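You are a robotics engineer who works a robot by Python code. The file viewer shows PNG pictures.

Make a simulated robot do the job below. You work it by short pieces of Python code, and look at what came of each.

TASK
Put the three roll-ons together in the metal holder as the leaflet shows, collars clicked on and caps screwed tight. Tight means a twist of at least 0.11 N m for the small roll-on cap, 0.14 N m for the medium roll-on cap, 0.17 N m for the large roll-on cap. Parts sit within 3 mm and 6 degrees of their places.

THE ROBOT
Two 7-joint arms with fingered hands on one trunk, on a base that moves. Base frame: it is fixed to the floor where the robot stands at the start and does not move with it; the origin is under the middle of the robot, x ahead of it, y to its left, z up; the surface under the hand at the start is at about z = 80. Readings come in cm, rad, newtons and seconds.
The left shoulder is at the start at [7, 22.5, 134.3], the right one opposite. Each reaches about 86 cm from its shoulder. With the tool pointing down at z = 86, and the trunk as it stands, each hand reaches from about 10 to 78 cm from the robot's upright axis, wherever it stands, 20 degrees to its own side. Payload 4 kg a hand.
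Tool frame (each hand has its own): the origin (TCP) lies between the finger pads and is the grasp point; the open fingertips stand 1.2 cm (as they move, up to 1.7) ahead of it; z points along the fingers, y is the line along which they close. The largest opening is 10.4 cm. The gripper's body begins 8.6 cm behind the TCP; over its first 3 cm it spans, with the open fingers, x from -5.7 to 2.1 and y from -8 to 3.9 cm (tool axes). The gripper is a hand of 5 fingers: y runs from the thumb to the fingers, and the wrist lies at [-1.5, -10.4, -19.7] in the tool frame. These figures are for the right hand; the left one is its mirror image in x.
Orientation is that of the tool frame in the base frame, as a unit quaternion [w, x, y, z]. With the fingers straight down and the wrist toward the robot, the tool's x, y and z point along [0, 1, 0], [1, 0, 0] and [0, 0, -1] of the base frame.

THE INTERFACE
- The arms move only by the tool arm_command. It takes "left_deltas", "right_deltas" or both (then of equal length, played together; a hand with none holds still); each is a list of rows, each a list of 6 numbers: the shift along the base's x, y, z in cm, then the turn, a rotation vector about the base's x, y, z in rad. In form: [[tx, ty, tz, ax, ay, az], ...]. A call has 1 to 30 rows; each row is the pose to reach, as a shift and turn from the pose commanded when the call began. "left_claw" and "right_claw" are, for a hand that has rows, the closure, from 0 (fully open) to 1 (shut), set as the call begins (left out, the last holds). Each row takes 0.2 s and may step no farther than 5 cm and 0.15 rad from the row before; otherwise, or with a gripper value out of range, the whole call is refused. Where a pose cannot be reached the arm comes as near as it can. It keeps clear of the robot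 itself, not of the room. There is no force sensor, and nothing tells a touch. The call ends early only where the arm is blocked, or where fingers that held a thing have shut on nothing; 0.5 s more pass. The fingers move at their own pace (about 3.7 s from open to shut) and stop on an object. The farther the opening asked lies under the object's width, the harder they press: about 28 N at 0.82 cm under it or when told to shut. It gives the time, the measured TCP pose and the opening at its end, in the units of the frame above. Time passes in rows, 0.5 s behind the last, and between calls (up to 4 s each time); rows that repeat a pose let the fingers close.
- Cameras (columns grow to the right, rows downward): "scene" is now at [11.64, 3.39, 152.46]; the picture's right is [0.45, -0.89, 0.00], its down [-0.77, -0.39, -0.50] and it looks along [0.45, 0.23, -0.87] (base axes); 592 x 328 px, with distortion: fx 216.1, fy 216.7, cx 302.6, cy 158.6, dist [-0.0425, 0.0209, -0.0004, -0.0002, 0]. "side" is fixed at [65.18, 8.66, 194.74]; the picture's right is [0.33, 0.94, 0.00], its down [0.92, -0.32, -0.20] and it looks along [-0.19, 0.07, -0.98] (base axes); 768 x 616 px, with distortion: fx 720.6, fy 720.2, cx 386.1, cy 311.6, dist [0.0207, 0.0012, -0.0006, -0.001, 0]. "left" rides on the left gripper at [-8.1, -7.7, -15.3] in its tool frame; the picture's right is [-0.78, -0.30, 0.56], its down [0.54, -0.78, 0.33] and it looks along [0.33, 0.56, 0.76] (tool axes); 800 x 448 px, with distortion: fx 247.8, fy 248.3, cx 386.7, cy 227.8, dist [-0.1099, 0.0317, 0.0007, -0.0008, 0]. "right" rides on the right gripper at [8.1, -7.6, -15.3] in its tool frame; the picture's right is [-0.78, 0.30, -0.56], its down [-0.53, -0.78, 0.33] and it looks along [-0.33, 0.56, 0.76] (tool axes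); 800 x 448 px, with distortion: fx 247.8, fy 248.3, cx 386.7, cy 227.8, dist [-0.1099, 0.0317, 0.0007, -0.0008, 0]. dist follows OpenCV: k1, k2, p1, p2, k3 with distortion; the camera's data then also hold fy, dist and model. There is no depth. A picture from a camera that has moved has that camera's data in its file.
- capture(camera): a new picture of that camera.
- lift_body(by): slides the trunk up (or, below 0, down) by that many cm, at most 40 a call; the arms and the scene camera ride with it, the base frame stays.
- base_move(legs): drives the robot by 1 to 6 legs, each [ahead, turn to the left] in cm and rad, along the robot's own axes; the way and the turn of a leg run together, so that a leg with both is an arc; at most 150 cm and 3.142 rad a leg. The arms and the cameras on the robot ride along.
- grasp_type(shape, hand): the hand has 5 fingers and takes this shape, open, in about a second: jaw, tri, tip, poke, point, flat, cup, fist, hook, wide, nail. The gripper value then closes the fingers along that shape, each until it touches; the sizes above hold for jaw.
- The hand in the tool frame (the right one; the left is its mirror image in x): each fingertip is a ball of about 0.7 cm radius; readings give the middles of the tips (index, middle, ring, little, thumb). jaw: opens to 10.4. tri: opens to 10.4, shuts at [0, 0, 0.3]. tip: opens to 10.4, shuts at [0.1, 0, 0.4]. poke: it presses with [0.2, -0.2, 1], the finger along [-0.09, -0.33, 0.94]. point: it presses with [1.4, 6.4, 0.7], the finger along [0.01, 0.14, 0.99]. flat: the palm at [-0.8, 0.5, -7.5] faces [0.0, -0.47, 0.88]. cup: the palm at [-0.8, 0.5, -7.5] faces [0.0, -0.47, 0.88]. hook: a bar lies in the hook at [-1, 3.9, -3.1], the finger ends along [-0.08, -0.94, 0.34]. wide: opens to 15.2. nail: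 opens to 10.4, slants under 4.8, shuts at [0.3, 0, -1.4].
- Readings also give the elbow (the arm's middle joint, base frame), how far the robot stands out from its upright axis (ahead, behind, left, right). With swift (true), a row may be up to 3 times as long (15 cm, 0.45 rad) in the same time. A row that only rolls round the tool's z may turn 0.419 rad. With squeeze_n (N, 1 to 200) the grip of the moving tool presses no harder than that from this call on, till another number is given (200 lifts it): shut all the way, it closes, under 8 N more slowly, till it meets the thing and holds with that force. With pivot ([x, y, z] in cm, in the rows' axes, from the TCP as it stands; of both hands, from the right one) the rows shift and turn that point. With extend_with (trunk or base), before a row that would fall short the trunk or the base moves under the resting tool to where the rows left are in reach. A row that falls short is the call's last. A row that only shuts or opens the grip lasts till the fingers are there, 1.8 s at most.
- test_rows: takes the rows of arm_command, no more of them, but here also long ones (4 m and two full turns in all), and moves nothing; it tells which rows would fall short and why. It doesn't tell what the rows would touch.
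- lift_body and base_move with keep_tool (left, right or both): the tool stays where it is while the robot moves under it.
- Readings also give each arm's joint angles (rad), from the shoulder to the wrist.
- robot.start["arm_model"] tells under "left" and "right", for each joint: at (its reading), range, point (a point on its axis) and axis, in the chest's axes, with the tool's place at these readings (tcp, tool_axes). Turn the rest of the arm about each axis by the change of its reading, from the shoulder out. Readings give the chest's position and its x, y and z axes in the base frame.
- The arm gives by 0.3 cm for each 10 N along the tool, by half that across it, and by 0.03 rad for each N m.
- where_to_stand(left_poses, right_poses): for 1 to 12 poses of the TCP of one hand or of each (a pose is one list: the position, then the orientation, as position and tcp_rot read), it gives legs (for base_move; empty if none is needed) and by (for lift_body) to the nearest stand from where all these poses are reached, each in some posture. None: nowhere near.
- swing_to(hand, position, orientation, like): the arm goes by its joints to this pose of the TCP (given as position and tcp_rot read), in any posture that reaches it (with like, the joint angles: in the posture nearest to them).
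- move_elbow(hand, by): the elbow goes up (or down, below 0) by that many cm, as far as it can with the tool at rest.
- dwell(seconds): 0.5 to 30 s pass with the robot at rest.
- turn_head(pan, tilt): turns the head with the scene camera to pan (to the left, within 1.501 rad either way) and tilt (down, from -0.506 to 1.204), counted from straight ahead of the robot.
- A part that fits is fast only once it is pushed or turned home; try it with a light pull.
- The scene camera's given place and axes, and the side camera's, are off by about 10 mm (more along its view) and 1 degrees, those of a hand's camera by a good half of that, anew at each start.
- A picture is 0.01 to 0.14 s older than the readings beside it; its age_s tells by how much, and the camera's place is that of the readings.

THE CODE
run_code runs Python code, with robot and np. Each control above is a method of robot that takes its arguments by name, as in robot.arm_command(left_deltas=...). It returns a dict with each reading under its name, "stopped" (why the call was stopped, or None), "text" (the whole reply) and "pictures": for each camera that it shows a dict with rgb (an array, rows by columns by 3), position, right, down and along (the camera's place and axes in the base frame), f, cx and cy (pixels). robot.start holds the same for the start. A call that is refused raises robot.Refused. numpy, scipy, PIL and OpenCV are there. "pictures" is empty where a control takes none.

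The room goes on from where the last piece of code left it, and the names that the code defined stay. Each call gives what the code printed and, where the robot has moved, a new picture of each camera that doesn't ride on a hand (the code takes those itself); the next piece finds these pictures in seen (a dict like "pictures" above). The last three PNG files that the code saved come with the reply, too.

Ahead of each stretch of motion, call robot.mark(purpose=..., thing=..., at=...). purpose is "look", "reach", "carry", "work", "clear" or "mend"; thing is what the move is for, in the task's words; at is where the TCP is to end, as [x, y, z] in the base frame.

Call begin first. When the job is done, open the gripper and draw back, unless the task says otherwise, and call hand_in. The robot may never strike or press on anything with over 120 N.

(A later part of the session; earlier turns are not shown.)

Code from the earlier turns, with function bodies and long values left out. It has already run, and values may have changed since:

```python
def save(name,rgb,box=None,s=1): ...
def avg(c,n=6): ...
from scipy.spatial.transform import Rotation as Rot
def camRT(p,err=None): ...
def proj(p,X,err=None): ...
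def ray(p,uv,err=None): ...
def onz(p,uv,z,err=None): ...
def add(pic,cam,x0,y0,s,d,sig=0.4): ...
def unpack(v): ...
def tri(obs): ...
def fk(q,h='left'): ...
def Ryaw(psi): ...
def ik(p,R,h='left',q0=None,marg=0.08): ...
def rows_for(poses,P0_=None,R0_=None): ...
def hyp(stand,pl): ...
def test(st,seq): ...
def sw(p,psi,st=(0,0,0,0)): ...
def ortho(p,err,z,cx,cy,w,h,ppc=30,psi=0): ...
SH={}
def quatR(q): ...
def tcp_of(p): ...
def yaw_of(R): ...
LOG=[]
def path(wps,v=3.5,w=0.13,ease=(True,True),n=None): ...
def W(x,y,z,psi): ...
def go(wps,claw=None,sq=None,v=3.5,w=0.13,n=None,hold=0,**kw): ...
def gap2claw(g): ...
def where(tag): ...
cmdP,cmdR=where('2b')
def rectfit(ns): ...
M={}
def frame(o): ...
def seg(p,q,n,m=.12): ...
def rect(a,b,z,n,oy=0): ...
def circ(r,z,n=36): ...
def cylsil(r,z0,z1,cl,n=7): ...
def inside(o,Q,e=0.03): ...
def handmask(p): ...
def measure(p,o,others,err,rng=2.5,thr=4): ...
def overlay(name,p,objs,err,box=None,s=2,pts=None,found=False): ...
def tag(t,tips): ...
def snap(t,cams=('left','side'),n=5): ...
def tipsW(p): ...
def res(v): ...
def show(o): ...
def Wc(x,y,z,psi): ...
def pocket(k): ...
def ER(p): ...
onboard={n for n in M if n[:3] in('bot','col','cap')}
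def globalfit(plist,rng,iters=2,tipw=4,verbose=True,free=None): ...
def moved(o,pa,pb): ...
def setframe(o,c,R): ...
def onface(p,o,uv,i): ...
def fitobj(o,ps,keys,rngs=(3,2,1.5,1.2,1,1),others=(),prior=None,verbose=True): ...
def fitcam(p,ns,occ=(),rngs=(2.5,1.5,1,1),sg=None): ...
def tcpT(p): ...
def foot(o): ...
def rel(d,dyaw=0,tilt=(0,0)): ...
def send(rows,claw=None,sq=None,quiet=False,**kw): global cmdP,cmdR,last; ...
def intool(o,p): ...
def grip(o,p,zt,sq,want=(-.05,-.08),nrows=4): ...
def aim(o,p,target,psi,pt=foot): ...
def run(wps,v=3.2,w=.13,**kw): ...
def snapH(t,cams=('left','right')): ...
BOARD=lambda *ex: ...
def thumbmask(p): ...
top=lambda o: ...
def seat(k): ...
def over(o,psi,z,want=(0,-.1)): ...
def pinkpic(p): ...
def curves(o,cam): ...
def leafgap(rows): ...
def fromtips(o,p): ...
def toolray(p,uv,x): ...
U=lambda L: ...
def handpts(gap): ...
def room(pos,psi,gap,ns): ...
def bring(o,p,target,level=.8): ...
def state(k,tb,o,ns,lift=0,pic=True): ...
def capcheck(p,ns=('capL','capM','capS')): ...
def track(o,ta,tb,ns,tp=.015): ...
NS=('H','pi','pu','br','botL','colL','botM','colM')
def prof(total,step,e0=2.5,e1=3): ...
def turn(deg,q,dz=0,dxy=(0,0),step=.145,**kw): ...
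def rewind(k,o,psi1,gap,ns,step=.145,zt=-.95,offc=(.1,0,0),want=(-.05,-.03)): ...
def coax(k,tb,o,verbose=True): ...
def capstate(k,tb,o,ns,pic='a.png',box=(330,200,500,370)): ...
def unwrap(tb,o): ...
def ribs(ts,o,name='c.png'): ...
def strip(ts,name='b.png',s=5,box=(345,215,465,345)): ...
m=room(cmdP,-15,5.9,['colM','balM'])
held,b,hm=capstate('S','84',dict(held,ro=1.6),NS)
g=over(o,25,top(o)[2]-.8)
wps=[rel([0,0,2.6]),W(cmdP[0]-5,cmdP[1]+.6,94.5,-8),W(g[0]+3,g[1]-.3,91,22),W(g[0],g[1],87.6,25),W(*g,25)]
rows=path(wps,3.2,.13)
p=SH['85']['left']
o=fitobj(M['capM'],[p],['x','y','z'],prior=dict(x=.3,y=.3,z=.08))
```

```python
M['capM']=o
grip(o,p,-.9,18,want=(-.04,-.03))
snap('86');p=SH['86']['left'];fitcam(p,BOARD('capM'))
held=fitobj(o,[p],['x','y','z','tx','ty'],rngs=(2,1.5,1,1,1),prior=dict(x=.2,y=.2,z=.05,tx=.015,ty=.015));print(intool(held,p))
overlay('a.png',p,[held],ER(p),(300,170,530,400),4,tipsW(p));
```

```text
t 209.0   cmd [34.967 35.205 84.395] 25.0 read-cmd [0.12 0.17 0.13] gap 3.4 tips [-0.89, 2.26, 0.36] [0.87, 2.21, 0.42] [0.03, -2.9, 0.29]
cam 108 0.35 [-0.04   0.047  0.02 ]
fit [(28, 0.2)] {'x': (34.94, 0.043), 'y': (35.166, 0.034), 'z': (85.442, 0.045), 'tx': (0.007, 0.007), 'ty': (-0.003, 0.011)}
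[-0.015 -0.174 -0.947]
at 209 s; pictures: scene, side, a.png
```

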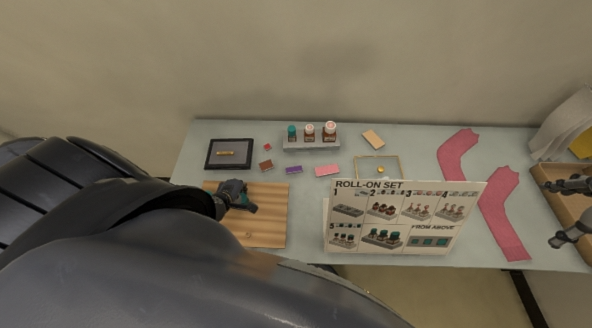

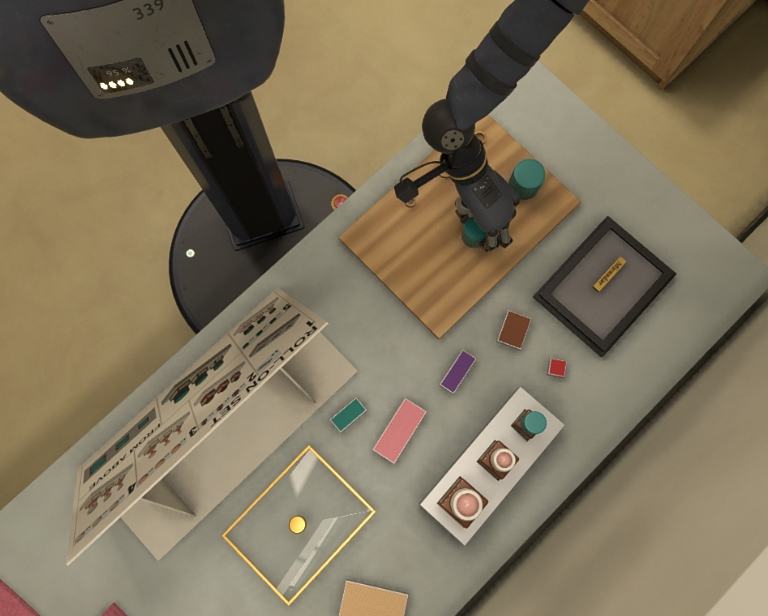

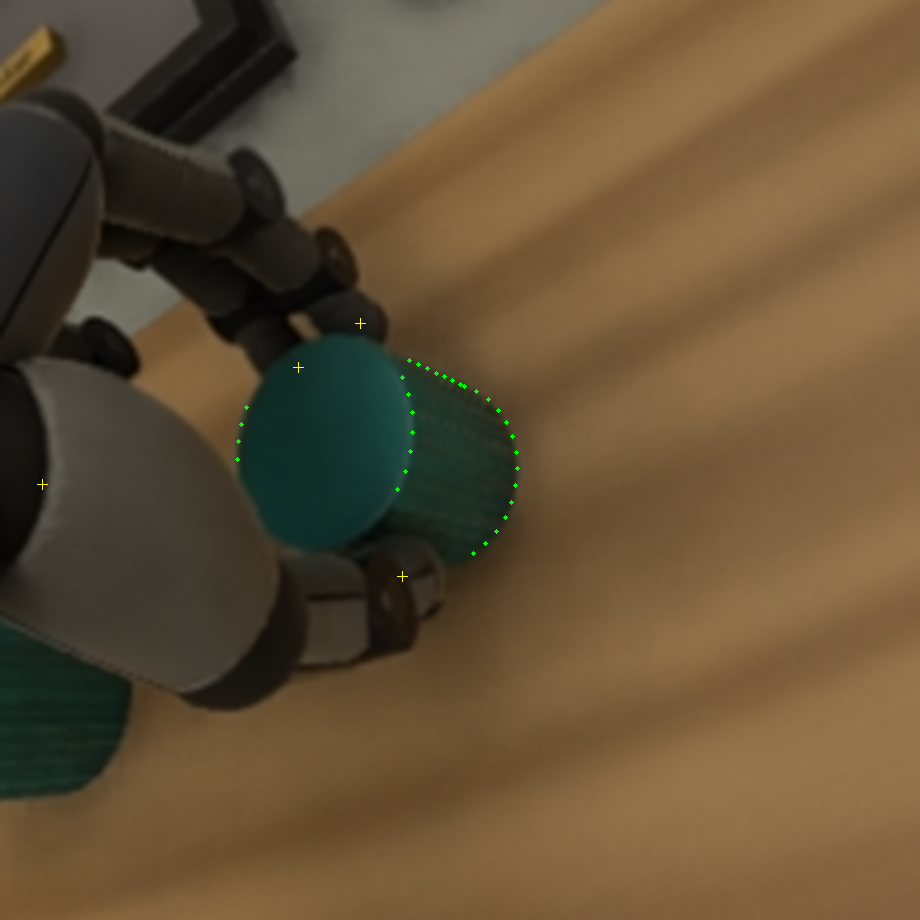

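```python
onboard.discard('capM')
axM=np.r_[(np.array([M['botM']['x'],M['botM']['y']])+pocket('M')[:2])/2,0];print(axM,pocket('M'))
for psi in (100,95,90,85):
    g=aim(held,p,np.r_[axM[:2],91.9],psi)-[.1,0,0]
    wps=[rel([0,0,2.5]),W(cmdP[0]+8,cmdP[1]-2,93,40),W(g[0]-5,g[1]+1.2,g[2]+1.2,psi-8),W(g[0],g[1],g[2]+.6,psi),W(*g,psi)]
    rows=path(wps,3.2,.13);print(psi,g,len(rows),leafgap(rows),robot.test_rows(left_deltas=rows)['text'][:300])
g=aim(held,p,np.r_[axM[:2],91.9],90)
for e in (-70,-80,-85):
    ps=[W(*g,90)]+[W(*aim(held,p,np.r_[axM[:2],88.1],a),a) for a in np.linspace(90,e,8)]
    print(e,robot.test_rows(left_deltas=rows_for(ps))['text'][:300])
```

```text
[70.261 25.201  0.   ] [70.274 25.198 83.749]
100 [70.093 25.293 95.421] 16 11.040952246278554 every row is in reach
left fingertips at the last pose, as now bent (base frame): [[70.8, 27.7, 95.0], [69.0, 27.3, 95.0], [68.0, 24.2, 101.0], [66.9, 23.9, 101.6], [70.8, 22.4, 95.1]]
95 [70.105 25.294 95.421] 16 10.976915337038493 every row is in reach
left fingertips at the last pose, as now bent (base frame): [[71.0, 27.7, 95.0], [69.2, 27.4, 95.0], [67.9, 24.4, 101.0], [66.8, 24.2, 101.6], [70.6, 22.4, 95.1]]
90 [70.118 25.294 95.421] 16 10.926164690198492 every row is in reach
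left fingertips at the last pose, as now bent (base frame): [[71.2, 27.6, 95.0], [69.4, 27.5, 95.0], [67.8, 24.6, 101.0], [66.7, 24.5, 101.6], [70.3, 22.4, 95.1]]
85 [70.13  25.293 95.421] 16 10.878204602951893 every row is in reach
left fingertips at the last pose, as now bent (base frame): [[71.4, 27.5, 95.0], [69.6, 27.6, 95.0], [67.8, 24.8, 101.0], [66.7, 24.8, 101.6], [70.1, 22.4, 95.1]]
-70 every row is in reach
left fingertips at the last pose, as now bent (base frame): [[70.4, 22.5, 91.2], [72.1, 23.3, 91.2], [72.6, 26.5, 97.2], [73.6, 27.0, 97.8], [69.5, 27.7, 91.3]]
-80 every row is in reach
left fingertips at the last pose, as now bent (base frame): [[70.0, 22.6, 91.2], [71.7, 23.0, 91.2], [72.8, 26.1, 97.2], [73.9, 26.4, 97.8], [69.9, 27.9, 91.3]]
-85 every row is in reach
left fingertips at the last pose, as now bent (base frame): [[69.7, 22.6, 91.2], [71.5, 22.9, 91.2], [72.9, 25.9, 97.2], [74.0, 26.1, 97.8], [70.2, 27.9, 91.3]]
at 209 s; pictures: scene, side
```

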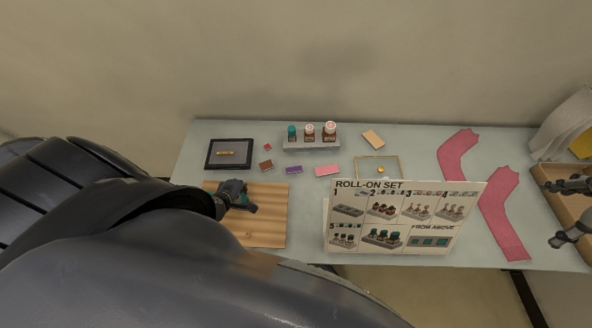

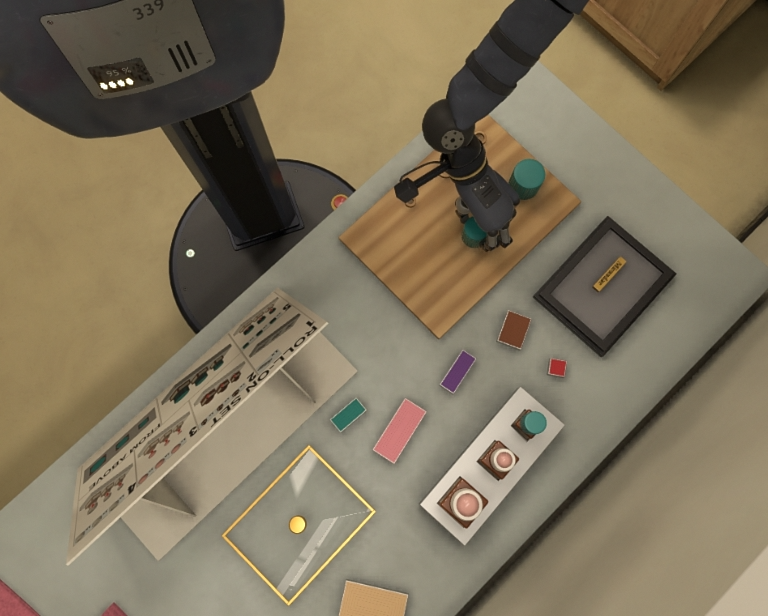

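```python
psi=95
g=aim(held,p,np.r_[axM[:2],91.9],psi)-[.1,0,0]
print(min((room(aim(held,p,np.r_[axM[:2],87.5],a),a,5.5,['capS','colL','balL'])+(a,) for a in range(95,-81,-5)),key=lambda v:v[1]))
robot.mark(purpose='carry',thing='medium roll-on cap',at=[float(g[0]),float(g[1]),91.7])
run([rel([0,0,2.5]),W(cmdP[0]+8,cmdP[1]-2,93,40),W(g[0]-5,g[1]+1.2,g[2]+1.2,psi-8),W(g[0],g[1],g[2]+.6,psi),W(*g,psi)])
NS=('H','pi','pu','br','botL','colL','botS','capS')
p=snapH('87');thumbmask(p)
held=track(held,'86','87',NS)
b=fitobj(M['botM'],[p],['x','y','yaw'],rngs=(2.5,2,1.5,1,1),others=[M['H'],held,M['colM']],prior=dict(x=.15,y=.15))
c=fitobj(M['colM'],[p],['x','y'],rngs=(2.5,2,1.5,1,1),others=[M['H'],held],prior=dict(x=.15,y=.15))
print('foot',foot(held),'axis',axM)
overlay('a.png',p,[M['H'],b,c,held],ER(p),(330,200,530,400),4,tipsW(p));
```

```text
('colL', 0.59, -45)
t 212.8   cmd [70.105 25.294 95.421] 95.0 read-cmd [ 0.14 -0.   -0.14] gap 3.15 tips [-0.8, 2.25, 0.34] [1.04, 2.21, 0.4] [0.03, -2.64, 0.33]
   q [0.822, 0.197, -0.846, 0.902, 0.141, -1.803, 2.1] elbow [41.94, 27.63, 119.88] chest z 141.27
cam 231 0.2 [ 0.018 -0.032 -0.028]
fit [(38, 0.35)] {'x': (70.231, 0.049), 'y': (25.356, 0.048), 'z': (96.388, 0.063), 'tx': (0.004, 0.011), 'ty': (0.011, 0.011)}
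tcp [70.205 25.441 95.408] off cmd [ 0.1    0.147 -0.013] in tool [-0.019 -0.086 -0.98 ]
fit [(40, 0.1)] {'x': (70.203, 0.022), 'y': (25.241, 0.015), 'yaw': (29.012, 0.565)}
fit [(35, 0.2)] {'x': (70.247, 0.018), 'y': (25.228, 0.015)}
foot [70.181 25.372 91.94 ] axis [70.261 25.201  0.   ]
at 213 s; pictures: scene, side, a.png
```

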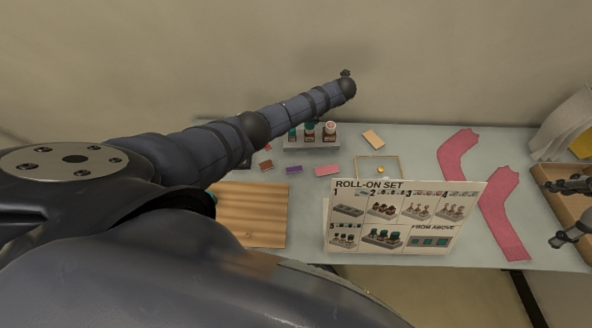

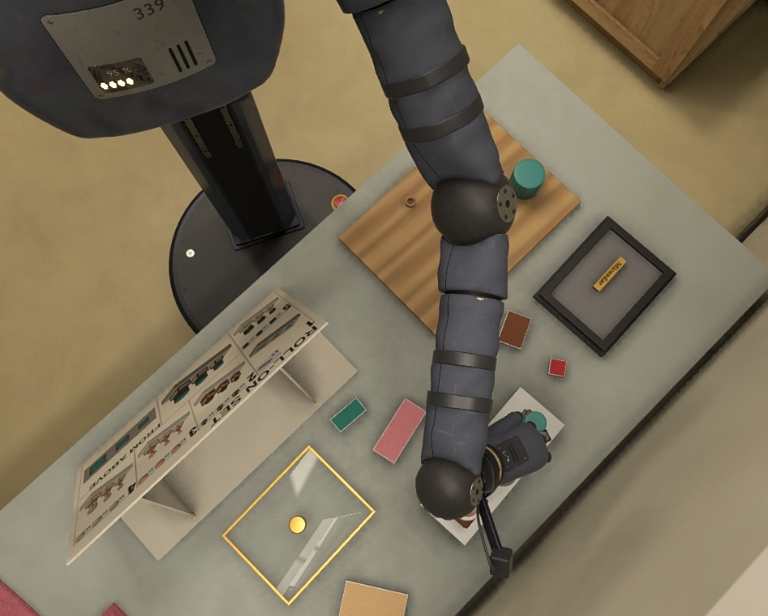

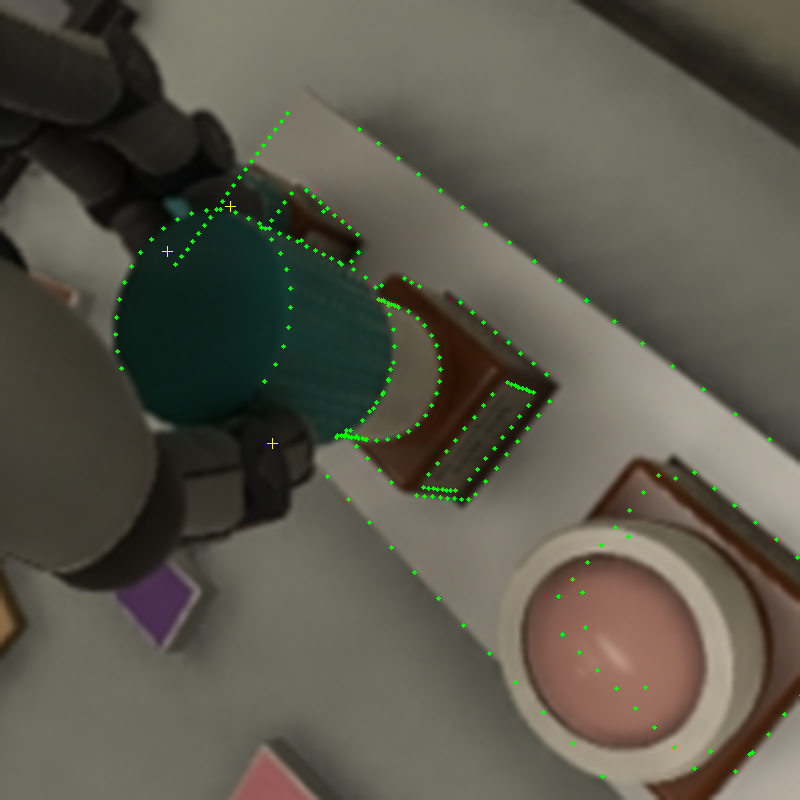

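```python
tgt=np.array([70.25,25.225])
d,tl=bring(held,p,np.r_[tgt,89.4],level=.5);print(d,tl)
go([rel([d[0],d[1],-.6],0,tl),rel(d,0,tl)],v=.8)
p=snapH('88');thumbmask(p)
held=track(held,'87','88',NS)
b=fitobj(M['botM'],[p],['x','y','yaw'],rngs=(2.5,2,1.5,1,1),others=[M['H'],held,M['colM']],prior=dict(x=.15,y=.15))
print('foot',foot(held),'axis',axM)
overlay('a.png',p,[M['H'],b,held],ER(p),(330,200,530,400),4,tipsW(p));
```

```text
[ 0.049 -0.141 -2.54 ] (np.float64(-0.0017927693525208181), np.float64(-0.005602408943775462))
t 214.5   cmd [70.154 25.153 92.881] 95.0 read-cmd [ 0.18  0.09 -0.11] gap 3.15 tips [-0.8, 2.25, 0.34] [0.88, 2.22, 0.37] [0.04, -2.6, 0.26]
   q [0.813, 0.168, -0.846, 0.812, 0.129, -1.721, 2.11] elbow [41.85, 26.44, 119.68] chest z 141.27
cam 240 0.3 [-0.059  0.047 -0.03 ]
fit [(37, 0.2)] {'x': (70.248, 0.049), 'y': (25.25, 0.049), 'z': (93.844, 0.064), 'tx': (-0.004, 0.011), 'ty': (0.01, 0.01)}
tcp [70.229 25.338 92.835] off cmd [ 0.074  0.185 -0.046] in tool [-0.016 -0.094 -1.009]
fit [(37, 0.2)] {'x': (70.232, 0.024), 'y': (25.217, 0.016), 'yaw': (28.901, 0.604)}
foot [70.202 25.23  89.397] axis [70.261 25.201  0.   ]
at 215 s; pictures: scene, side, a.png
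```

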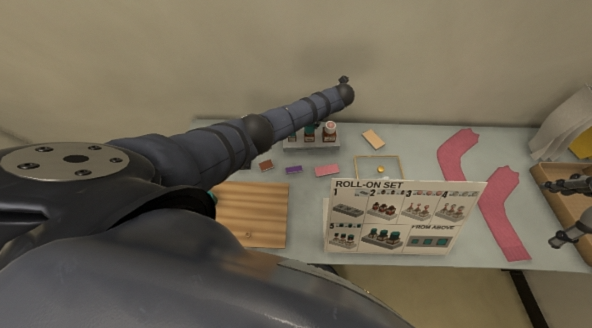

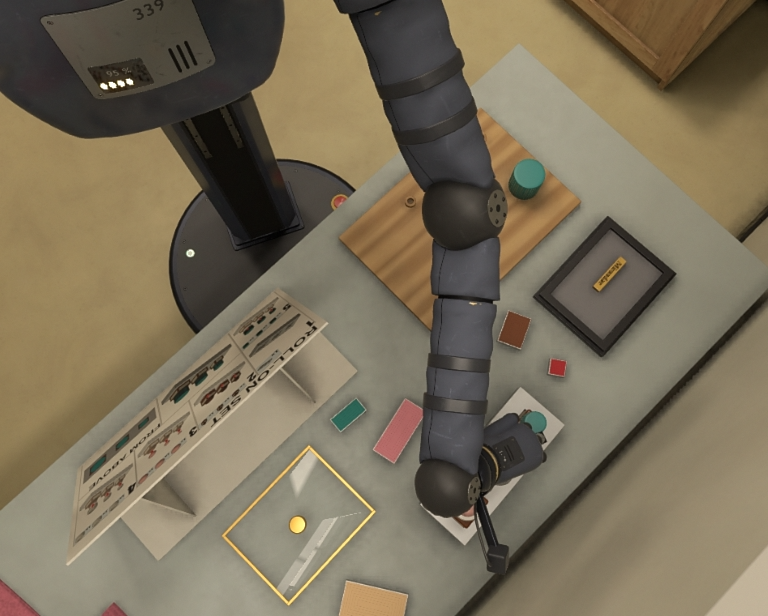

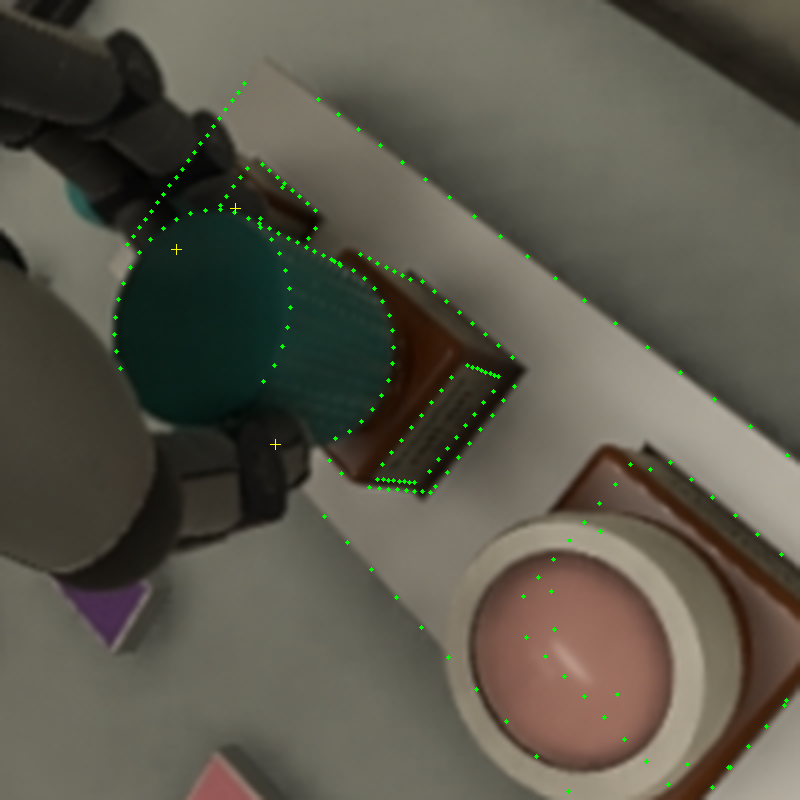

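```python
go([rel([.02,0,88.04-foot(held)[2]])],v=.5)
held,b,hm=capstate('M','89',dict(held,ro=2.03),NS)
```

```text
t 215.9   cmd [70.174 25.153 91.524] 95.0 read-cmd [0.24 0.13 0.02] gap 3.15 tips [-0.93, 2.24, 0.43] [0.85, 2.27, 0.44] [0.02, -2.55, 0.29]
   q [0.819, 0.141, -0.85, 0.74, 0.12, -1.672, 2.117] elbow [41.98, 25.62, 119.88] chest z 141.28
cam 237 0.3 [-0.063  0.007 -0.032]
89 foot-neck -0.33 ro 2.114 bottle [ 0.023 -0.05 ] yaw -0.5 in tool [ 0.011 -0.143 -2.237]
   tcp [70.308 25.286 91.487] tcp-cmd [ 0.134  0.132 -0.037] rot mrad [-1.124 -0.27   0.047] holder [-0.01 -0.01 -0.1 ]
at 216 s; pictures: scene, side, a.png
```

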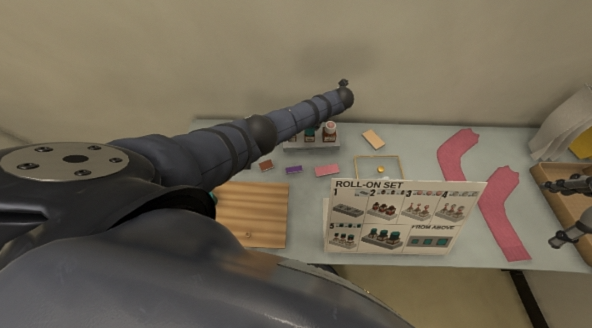

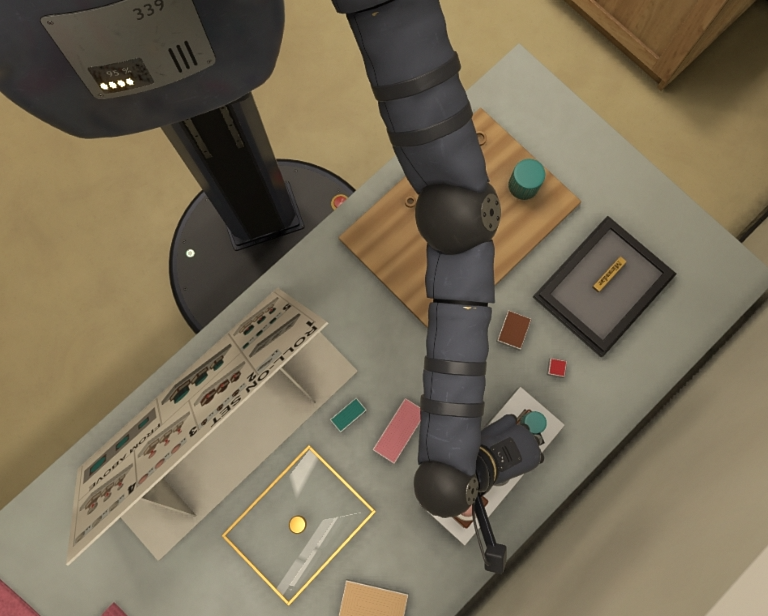

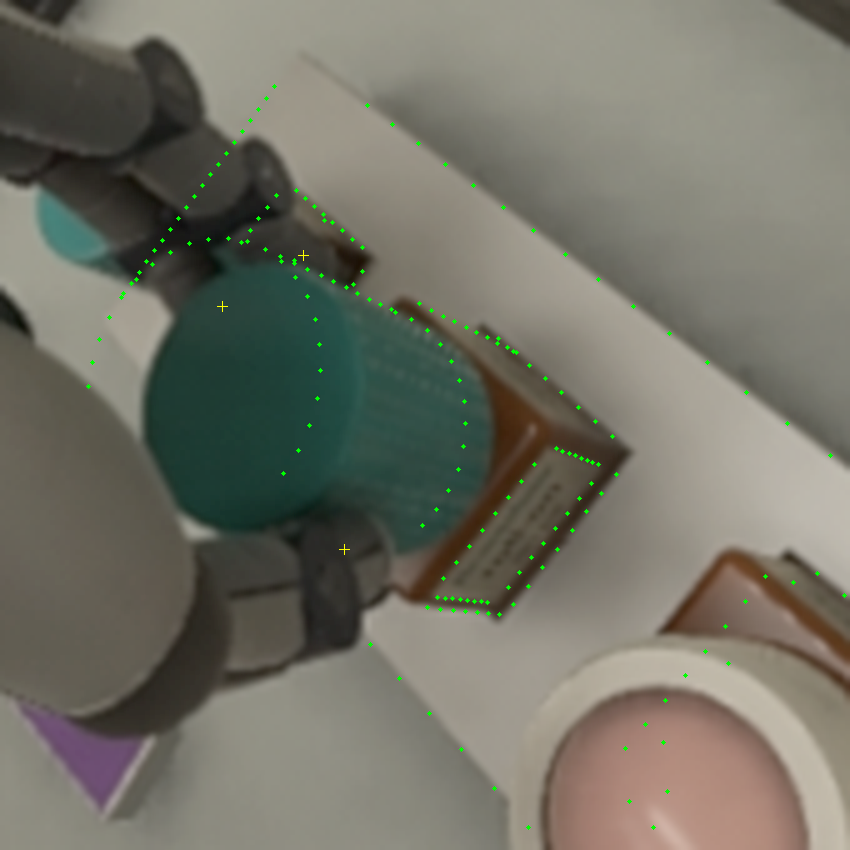

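```python
held,b=coax('M','89',dict(held,z=92.55,ro=2.03))
p=SH['89']['left']
h2=fitobj(dict(held,ro=2.028),[p],['x','y','z','tx','ty'],rngs=(2,1.5,1,1,1),others=[M['H']],prior=dict(x=.2,y=.2,z=.08,tx=.015,ty=.015));print(intool(h2,p),foot(h2))
coax('M','88',dict(held,z=93.85,ro=2.03))
strip(['87','88','89'])
print([ (r['left_position'],r['left_tcp_rot']) for c,R,r in LOG[-3:]])
```

```text
89 foot-neck -1.57 ro 2.071 bottle [ 0.023 -0.05 ] yaw -0.5 in tool [ 0.018 -0.139 -1.002]
fit [(34, 0.3)] {'x': (70.319, 0.049), 'y': (25.214, 0.049), 'z': (92.504, 0.064), 'tx': (0.001, 0.011), 'ty': (-0.001, 0.011)}
[-0.01  -0.076 -1.017] [70.326 25.219 88.056]
88 foot-neck -0.18 ro 2.041 bottle [-0.045  0.017] yaw -0.1 in tool [ 0.006 -0.127 -1.045]
[([70.25, 25.29, 95.28], [0.002, -0.045, 0.999, 0.001]), ([70.33, 25.24, 92.77], [0.003, -0.045, 0.999, -0.002]), ([70.41, 25.28, 91.54], [0.003, -0.045, 0.999, -0.001])]
at 216 s; pictures: b.png
```

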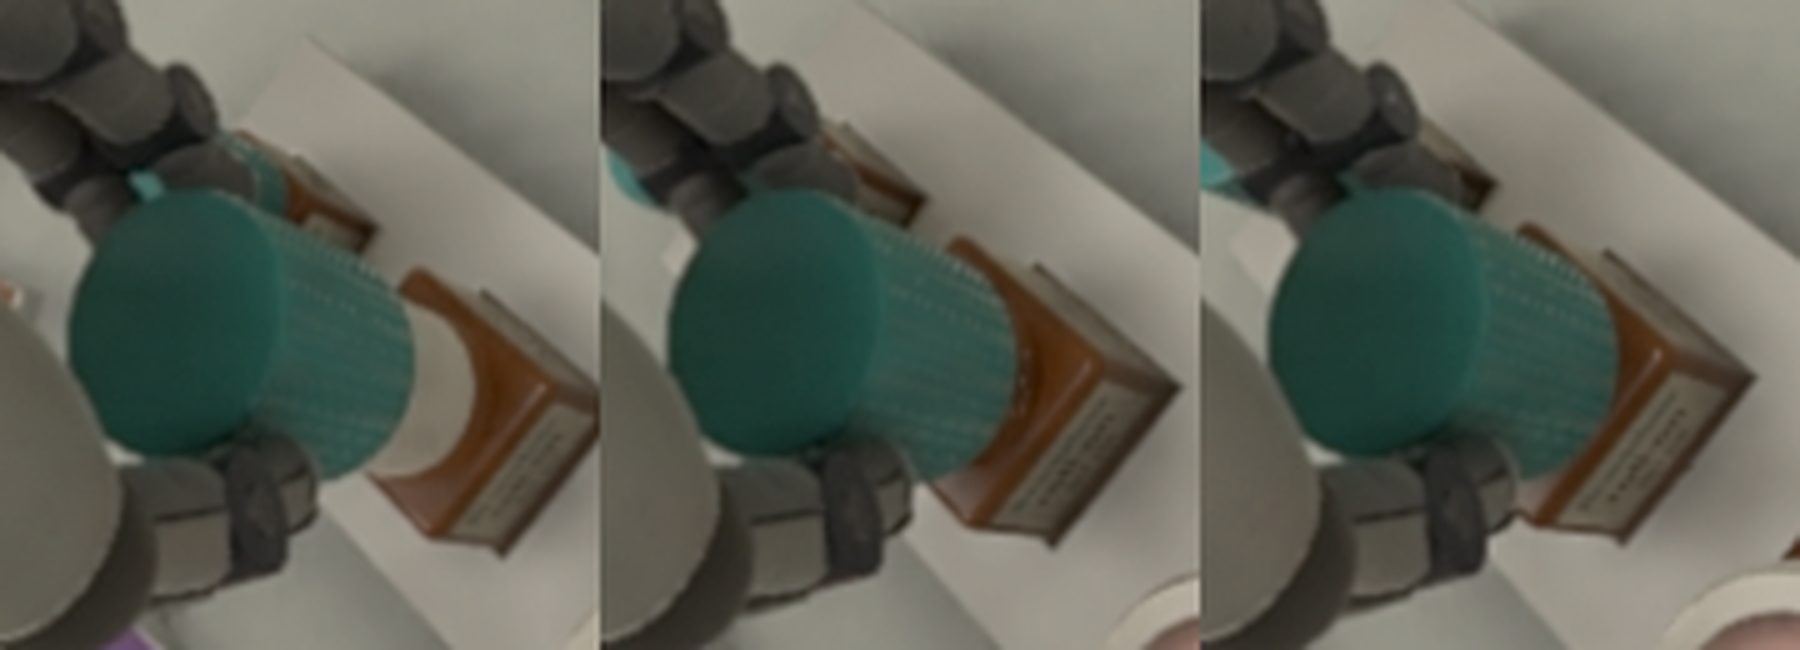

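```python
def turn(deg,q,dz=0,dxy=(0,0),step=.145,dz0=0,**kw):
    """turn about the upright through the point q (tool axes); dz0 is put on in the first rows"""
    a=np.radians(deg);v=cmdR@np.r_[q[0],q[1],0];v[2]=0
    rows=[list(map(float,np.r_[v-Rot.from_euler('z',a*s).apply(v)+np.r_[dxy,dz]*s+[0,0,dz0*min(1,(i+1)/2)],0,0,a*s])) for i,s in enumerate(prof(a,step))]
    t=robot.test_rows(left_deltas=rows)['text'];assert t.startswith('every'),t
    return send(rows,**kw)
robot.mark(purpose='work',thing='medium roll-on cap',at=[float(cmdP[0]),float(cmdP[1]),91.0])
turn(-175,(-.01,-.1),dz=-.18,dxy=(-.02,.07),dz0=-.14)
held,b,hm=capstate('M','90',dict(held,ro=2.03,z=held['z']-.2),NS)
```

```text
t 220.7   cmd [70.2   25.028 91.204] -80.0 read-cmd [ 0.24 -0.1   0.21] gap 3.18 tips [-0.81, 2.22, 0.35] [0.85, 2.27, 0.44] [-0.03, -2.54, 0.25]
   q [0.948, 0.468, -1.18, 0.572, 1.909, -1.096, -1.634] elbow [42.05, 36.01, 124.27] chest z 141.28
cam 252 0.35 [ 0.031 -0.048  0.044]
90 foot-neck -1.67 ro 2.070 bottle [ 0.017 -0.022] yaw -2.0 in tool [-0.019 -0.167 -1.044]
   tcp [70.335 25.014 91.345] tcp-cmd [ 0.135 -0.013  0.141] rot mrad [-1.684 -1.286  6.85 ] holder [ 0.   -0.   -0.02]
at 221 s; pictures: scene, side, a.png
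```

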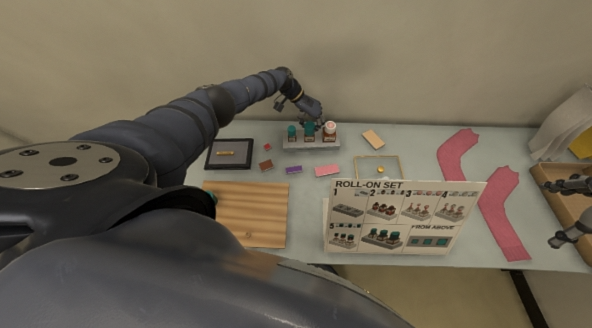

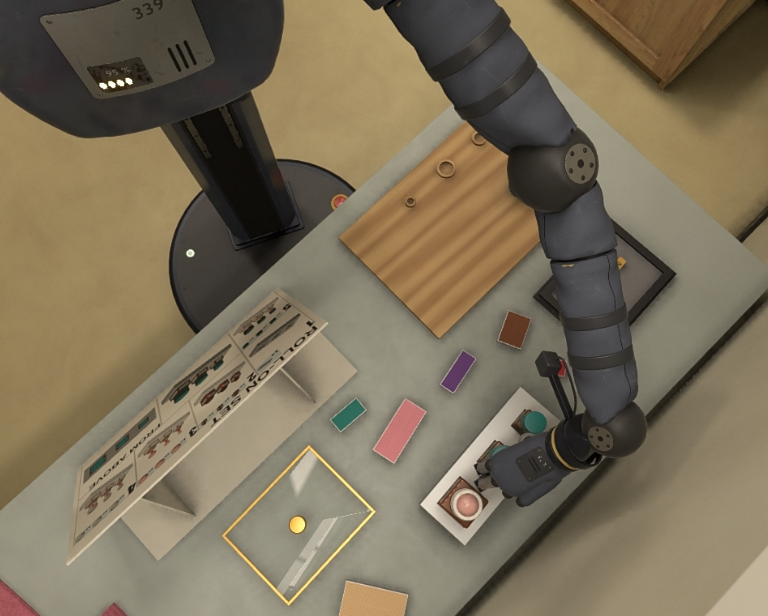

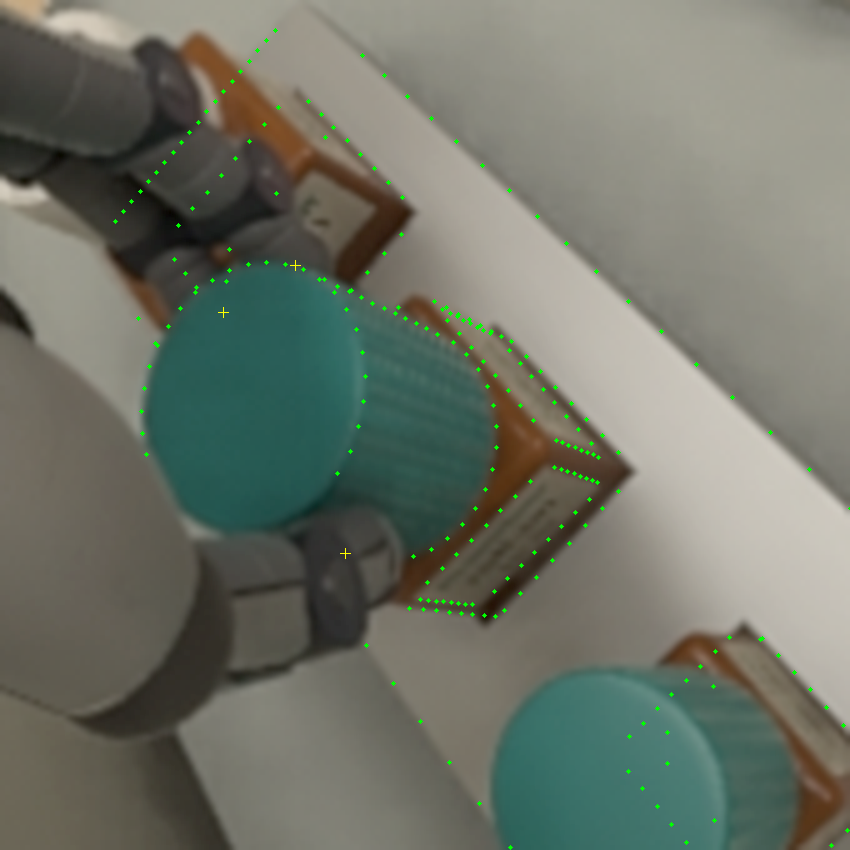

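```python
rewind('M',held,95,5.2,['capS','colL','balL'],zt=-.9,want=(-.03,-.1),offc=(.1,.08,0))
held,b,hm=capstate('M','91',dict(held,ro=2.03),NS)
print(intool(held,SH['91']['left']))
```

```text
room ('colL', 1.02)
t 222.2   cmd [70.2   25.028 91.204] -80.0 read-cmd [ 0.27  0.02 -0.02] gap 5.21 tips [-0.85, 3.29, 0.44] [0.82, 3.22, 0.3] [0.0, -3.29, 0.24]
t 227.2   cmd [70.143 25.204 91.489] 95.0 read-cmd [ 0.09  0.15 -0.01] gap 5.21 tips [-0.85, 3.29, 0.44] [0.82, 3.22, 0.3] [0.0, -3.29, 0.24]
   q [0.836, 0.152, -0.913, 0.73, 0.185, -1.662, 2.136] elbow [42.13, 25.97, 120.11] chest z 141.32
cam 205 0.2 [ 0.019  0.096 -0.039]
91 foot-neck -1.69 ro 2.078 bottle [0.008 0.023] yaw -1.7 in tool [-0.052  0.001 -0.899]
   tcp [70.229 25.212 91.464] tcp-cmd [ 0.086  0.008 -0.025] rot mrad [-3.634  0.891 -3.199] holder [-0.01 -0.01 -0.08]
[-0.052  0.001 -0.899]
at 227 s; pictures: scene, side, a.png
```

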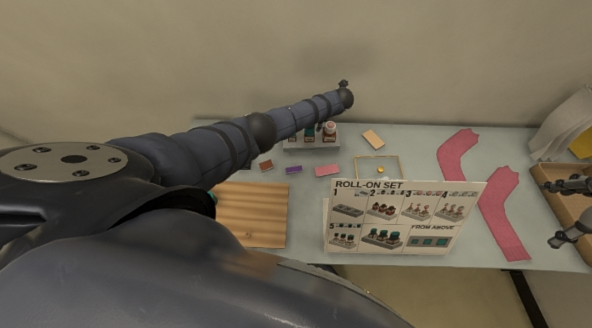

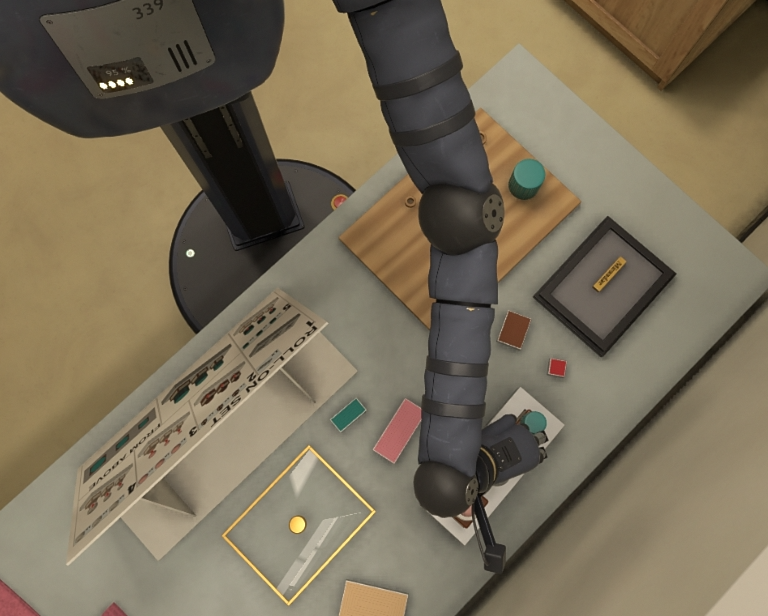

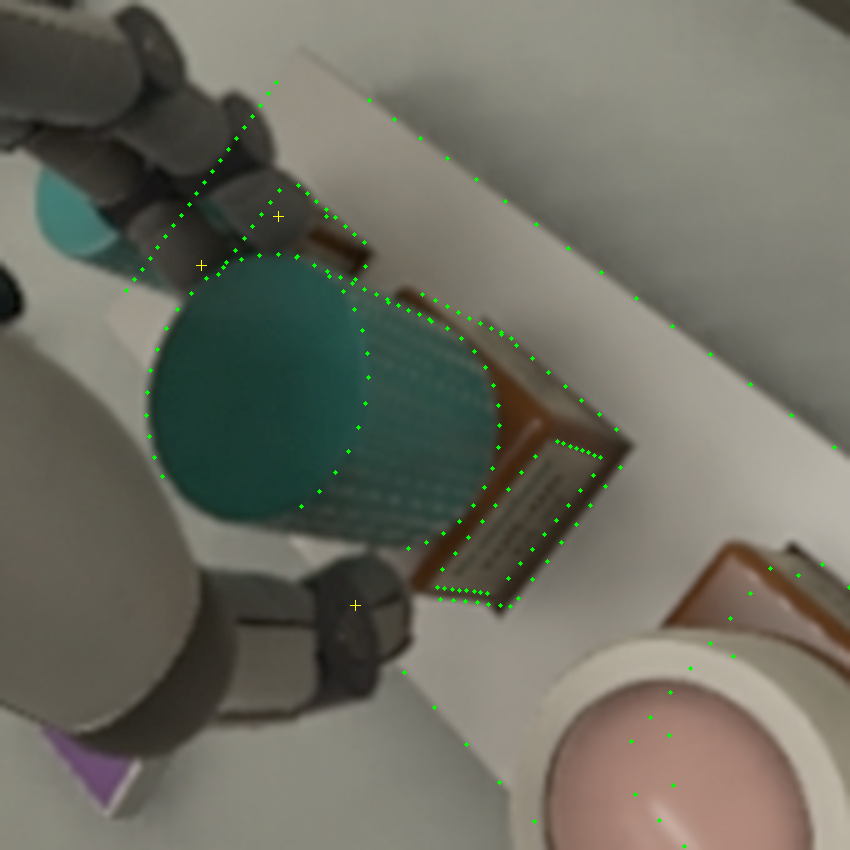

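```python
send([[0]*6],claw=1,sq=18,quiet=True)
held,b,hm=capstate('M','92',dict(held,ro=2.03),NS,pic=None)
turn(-175,(-.03,-.06),dz=-.24,dxy=(0,-.02))
held,b,hm=capstate('M','93',dict(held,ro=2.03,z=held['z']-.18),NS)
strip(['90','92','93'])
```

```text
t 228.7   cmd [70.143 25.204 91.489] 95.0 read-cmd [0.11 0.15 0.  ] gap 3.2 tips [-1.02, 2.22, 0.43] [0.87, 2.38, 0.31] [0.06, -2.46, 0.34]
cam 215 0.3 [-0.055  0.1   -0.024]
92 foot-neck -1.70 ro 2.077 bottle [0.026 0.018] yaw -1.7 in tool [-0.033  0.008 -0.919]
   tcp [70.267 25.204 91.434] tcp-cmd [ 0.123 -0.    -0.055] rot mrad [-2.495  0.542 -5.487] holder [-0.02 -0.01 -0.13]
t 233.6   cmd [70.218 25.073 91.249] -80.0 read-cmd [ 0.37 -0.02 -0.04] gap 3.22 tips [-0.78, 2.31, 0.44] [0.87, 2.38, 0.31] [0.03, -2.48, 0.29]
   q [0.963, 0.471, -1.239, 0.565, 1.97, -1.086, -1.653] elbow [42.05, 35.64, 124.47] chest z 141.13
cam 233 0.35 [-0.022 -0.065  0.004]
93 foot-neck -1.72 ro 2.066 bottle [ 0.092 -0.071] yaw -1.1 in tool [ 0.016 -0.056 -1.041]
   tcp [70.357 25.065 91.292] tcp-cmd [ 0.139 -0.008  0.043] rot mrad [-3.927  2.876  0.495] holder [-0.   -0.01 -0.  ]
at 234 s; pictures: scene, side, a.png, b.png
```

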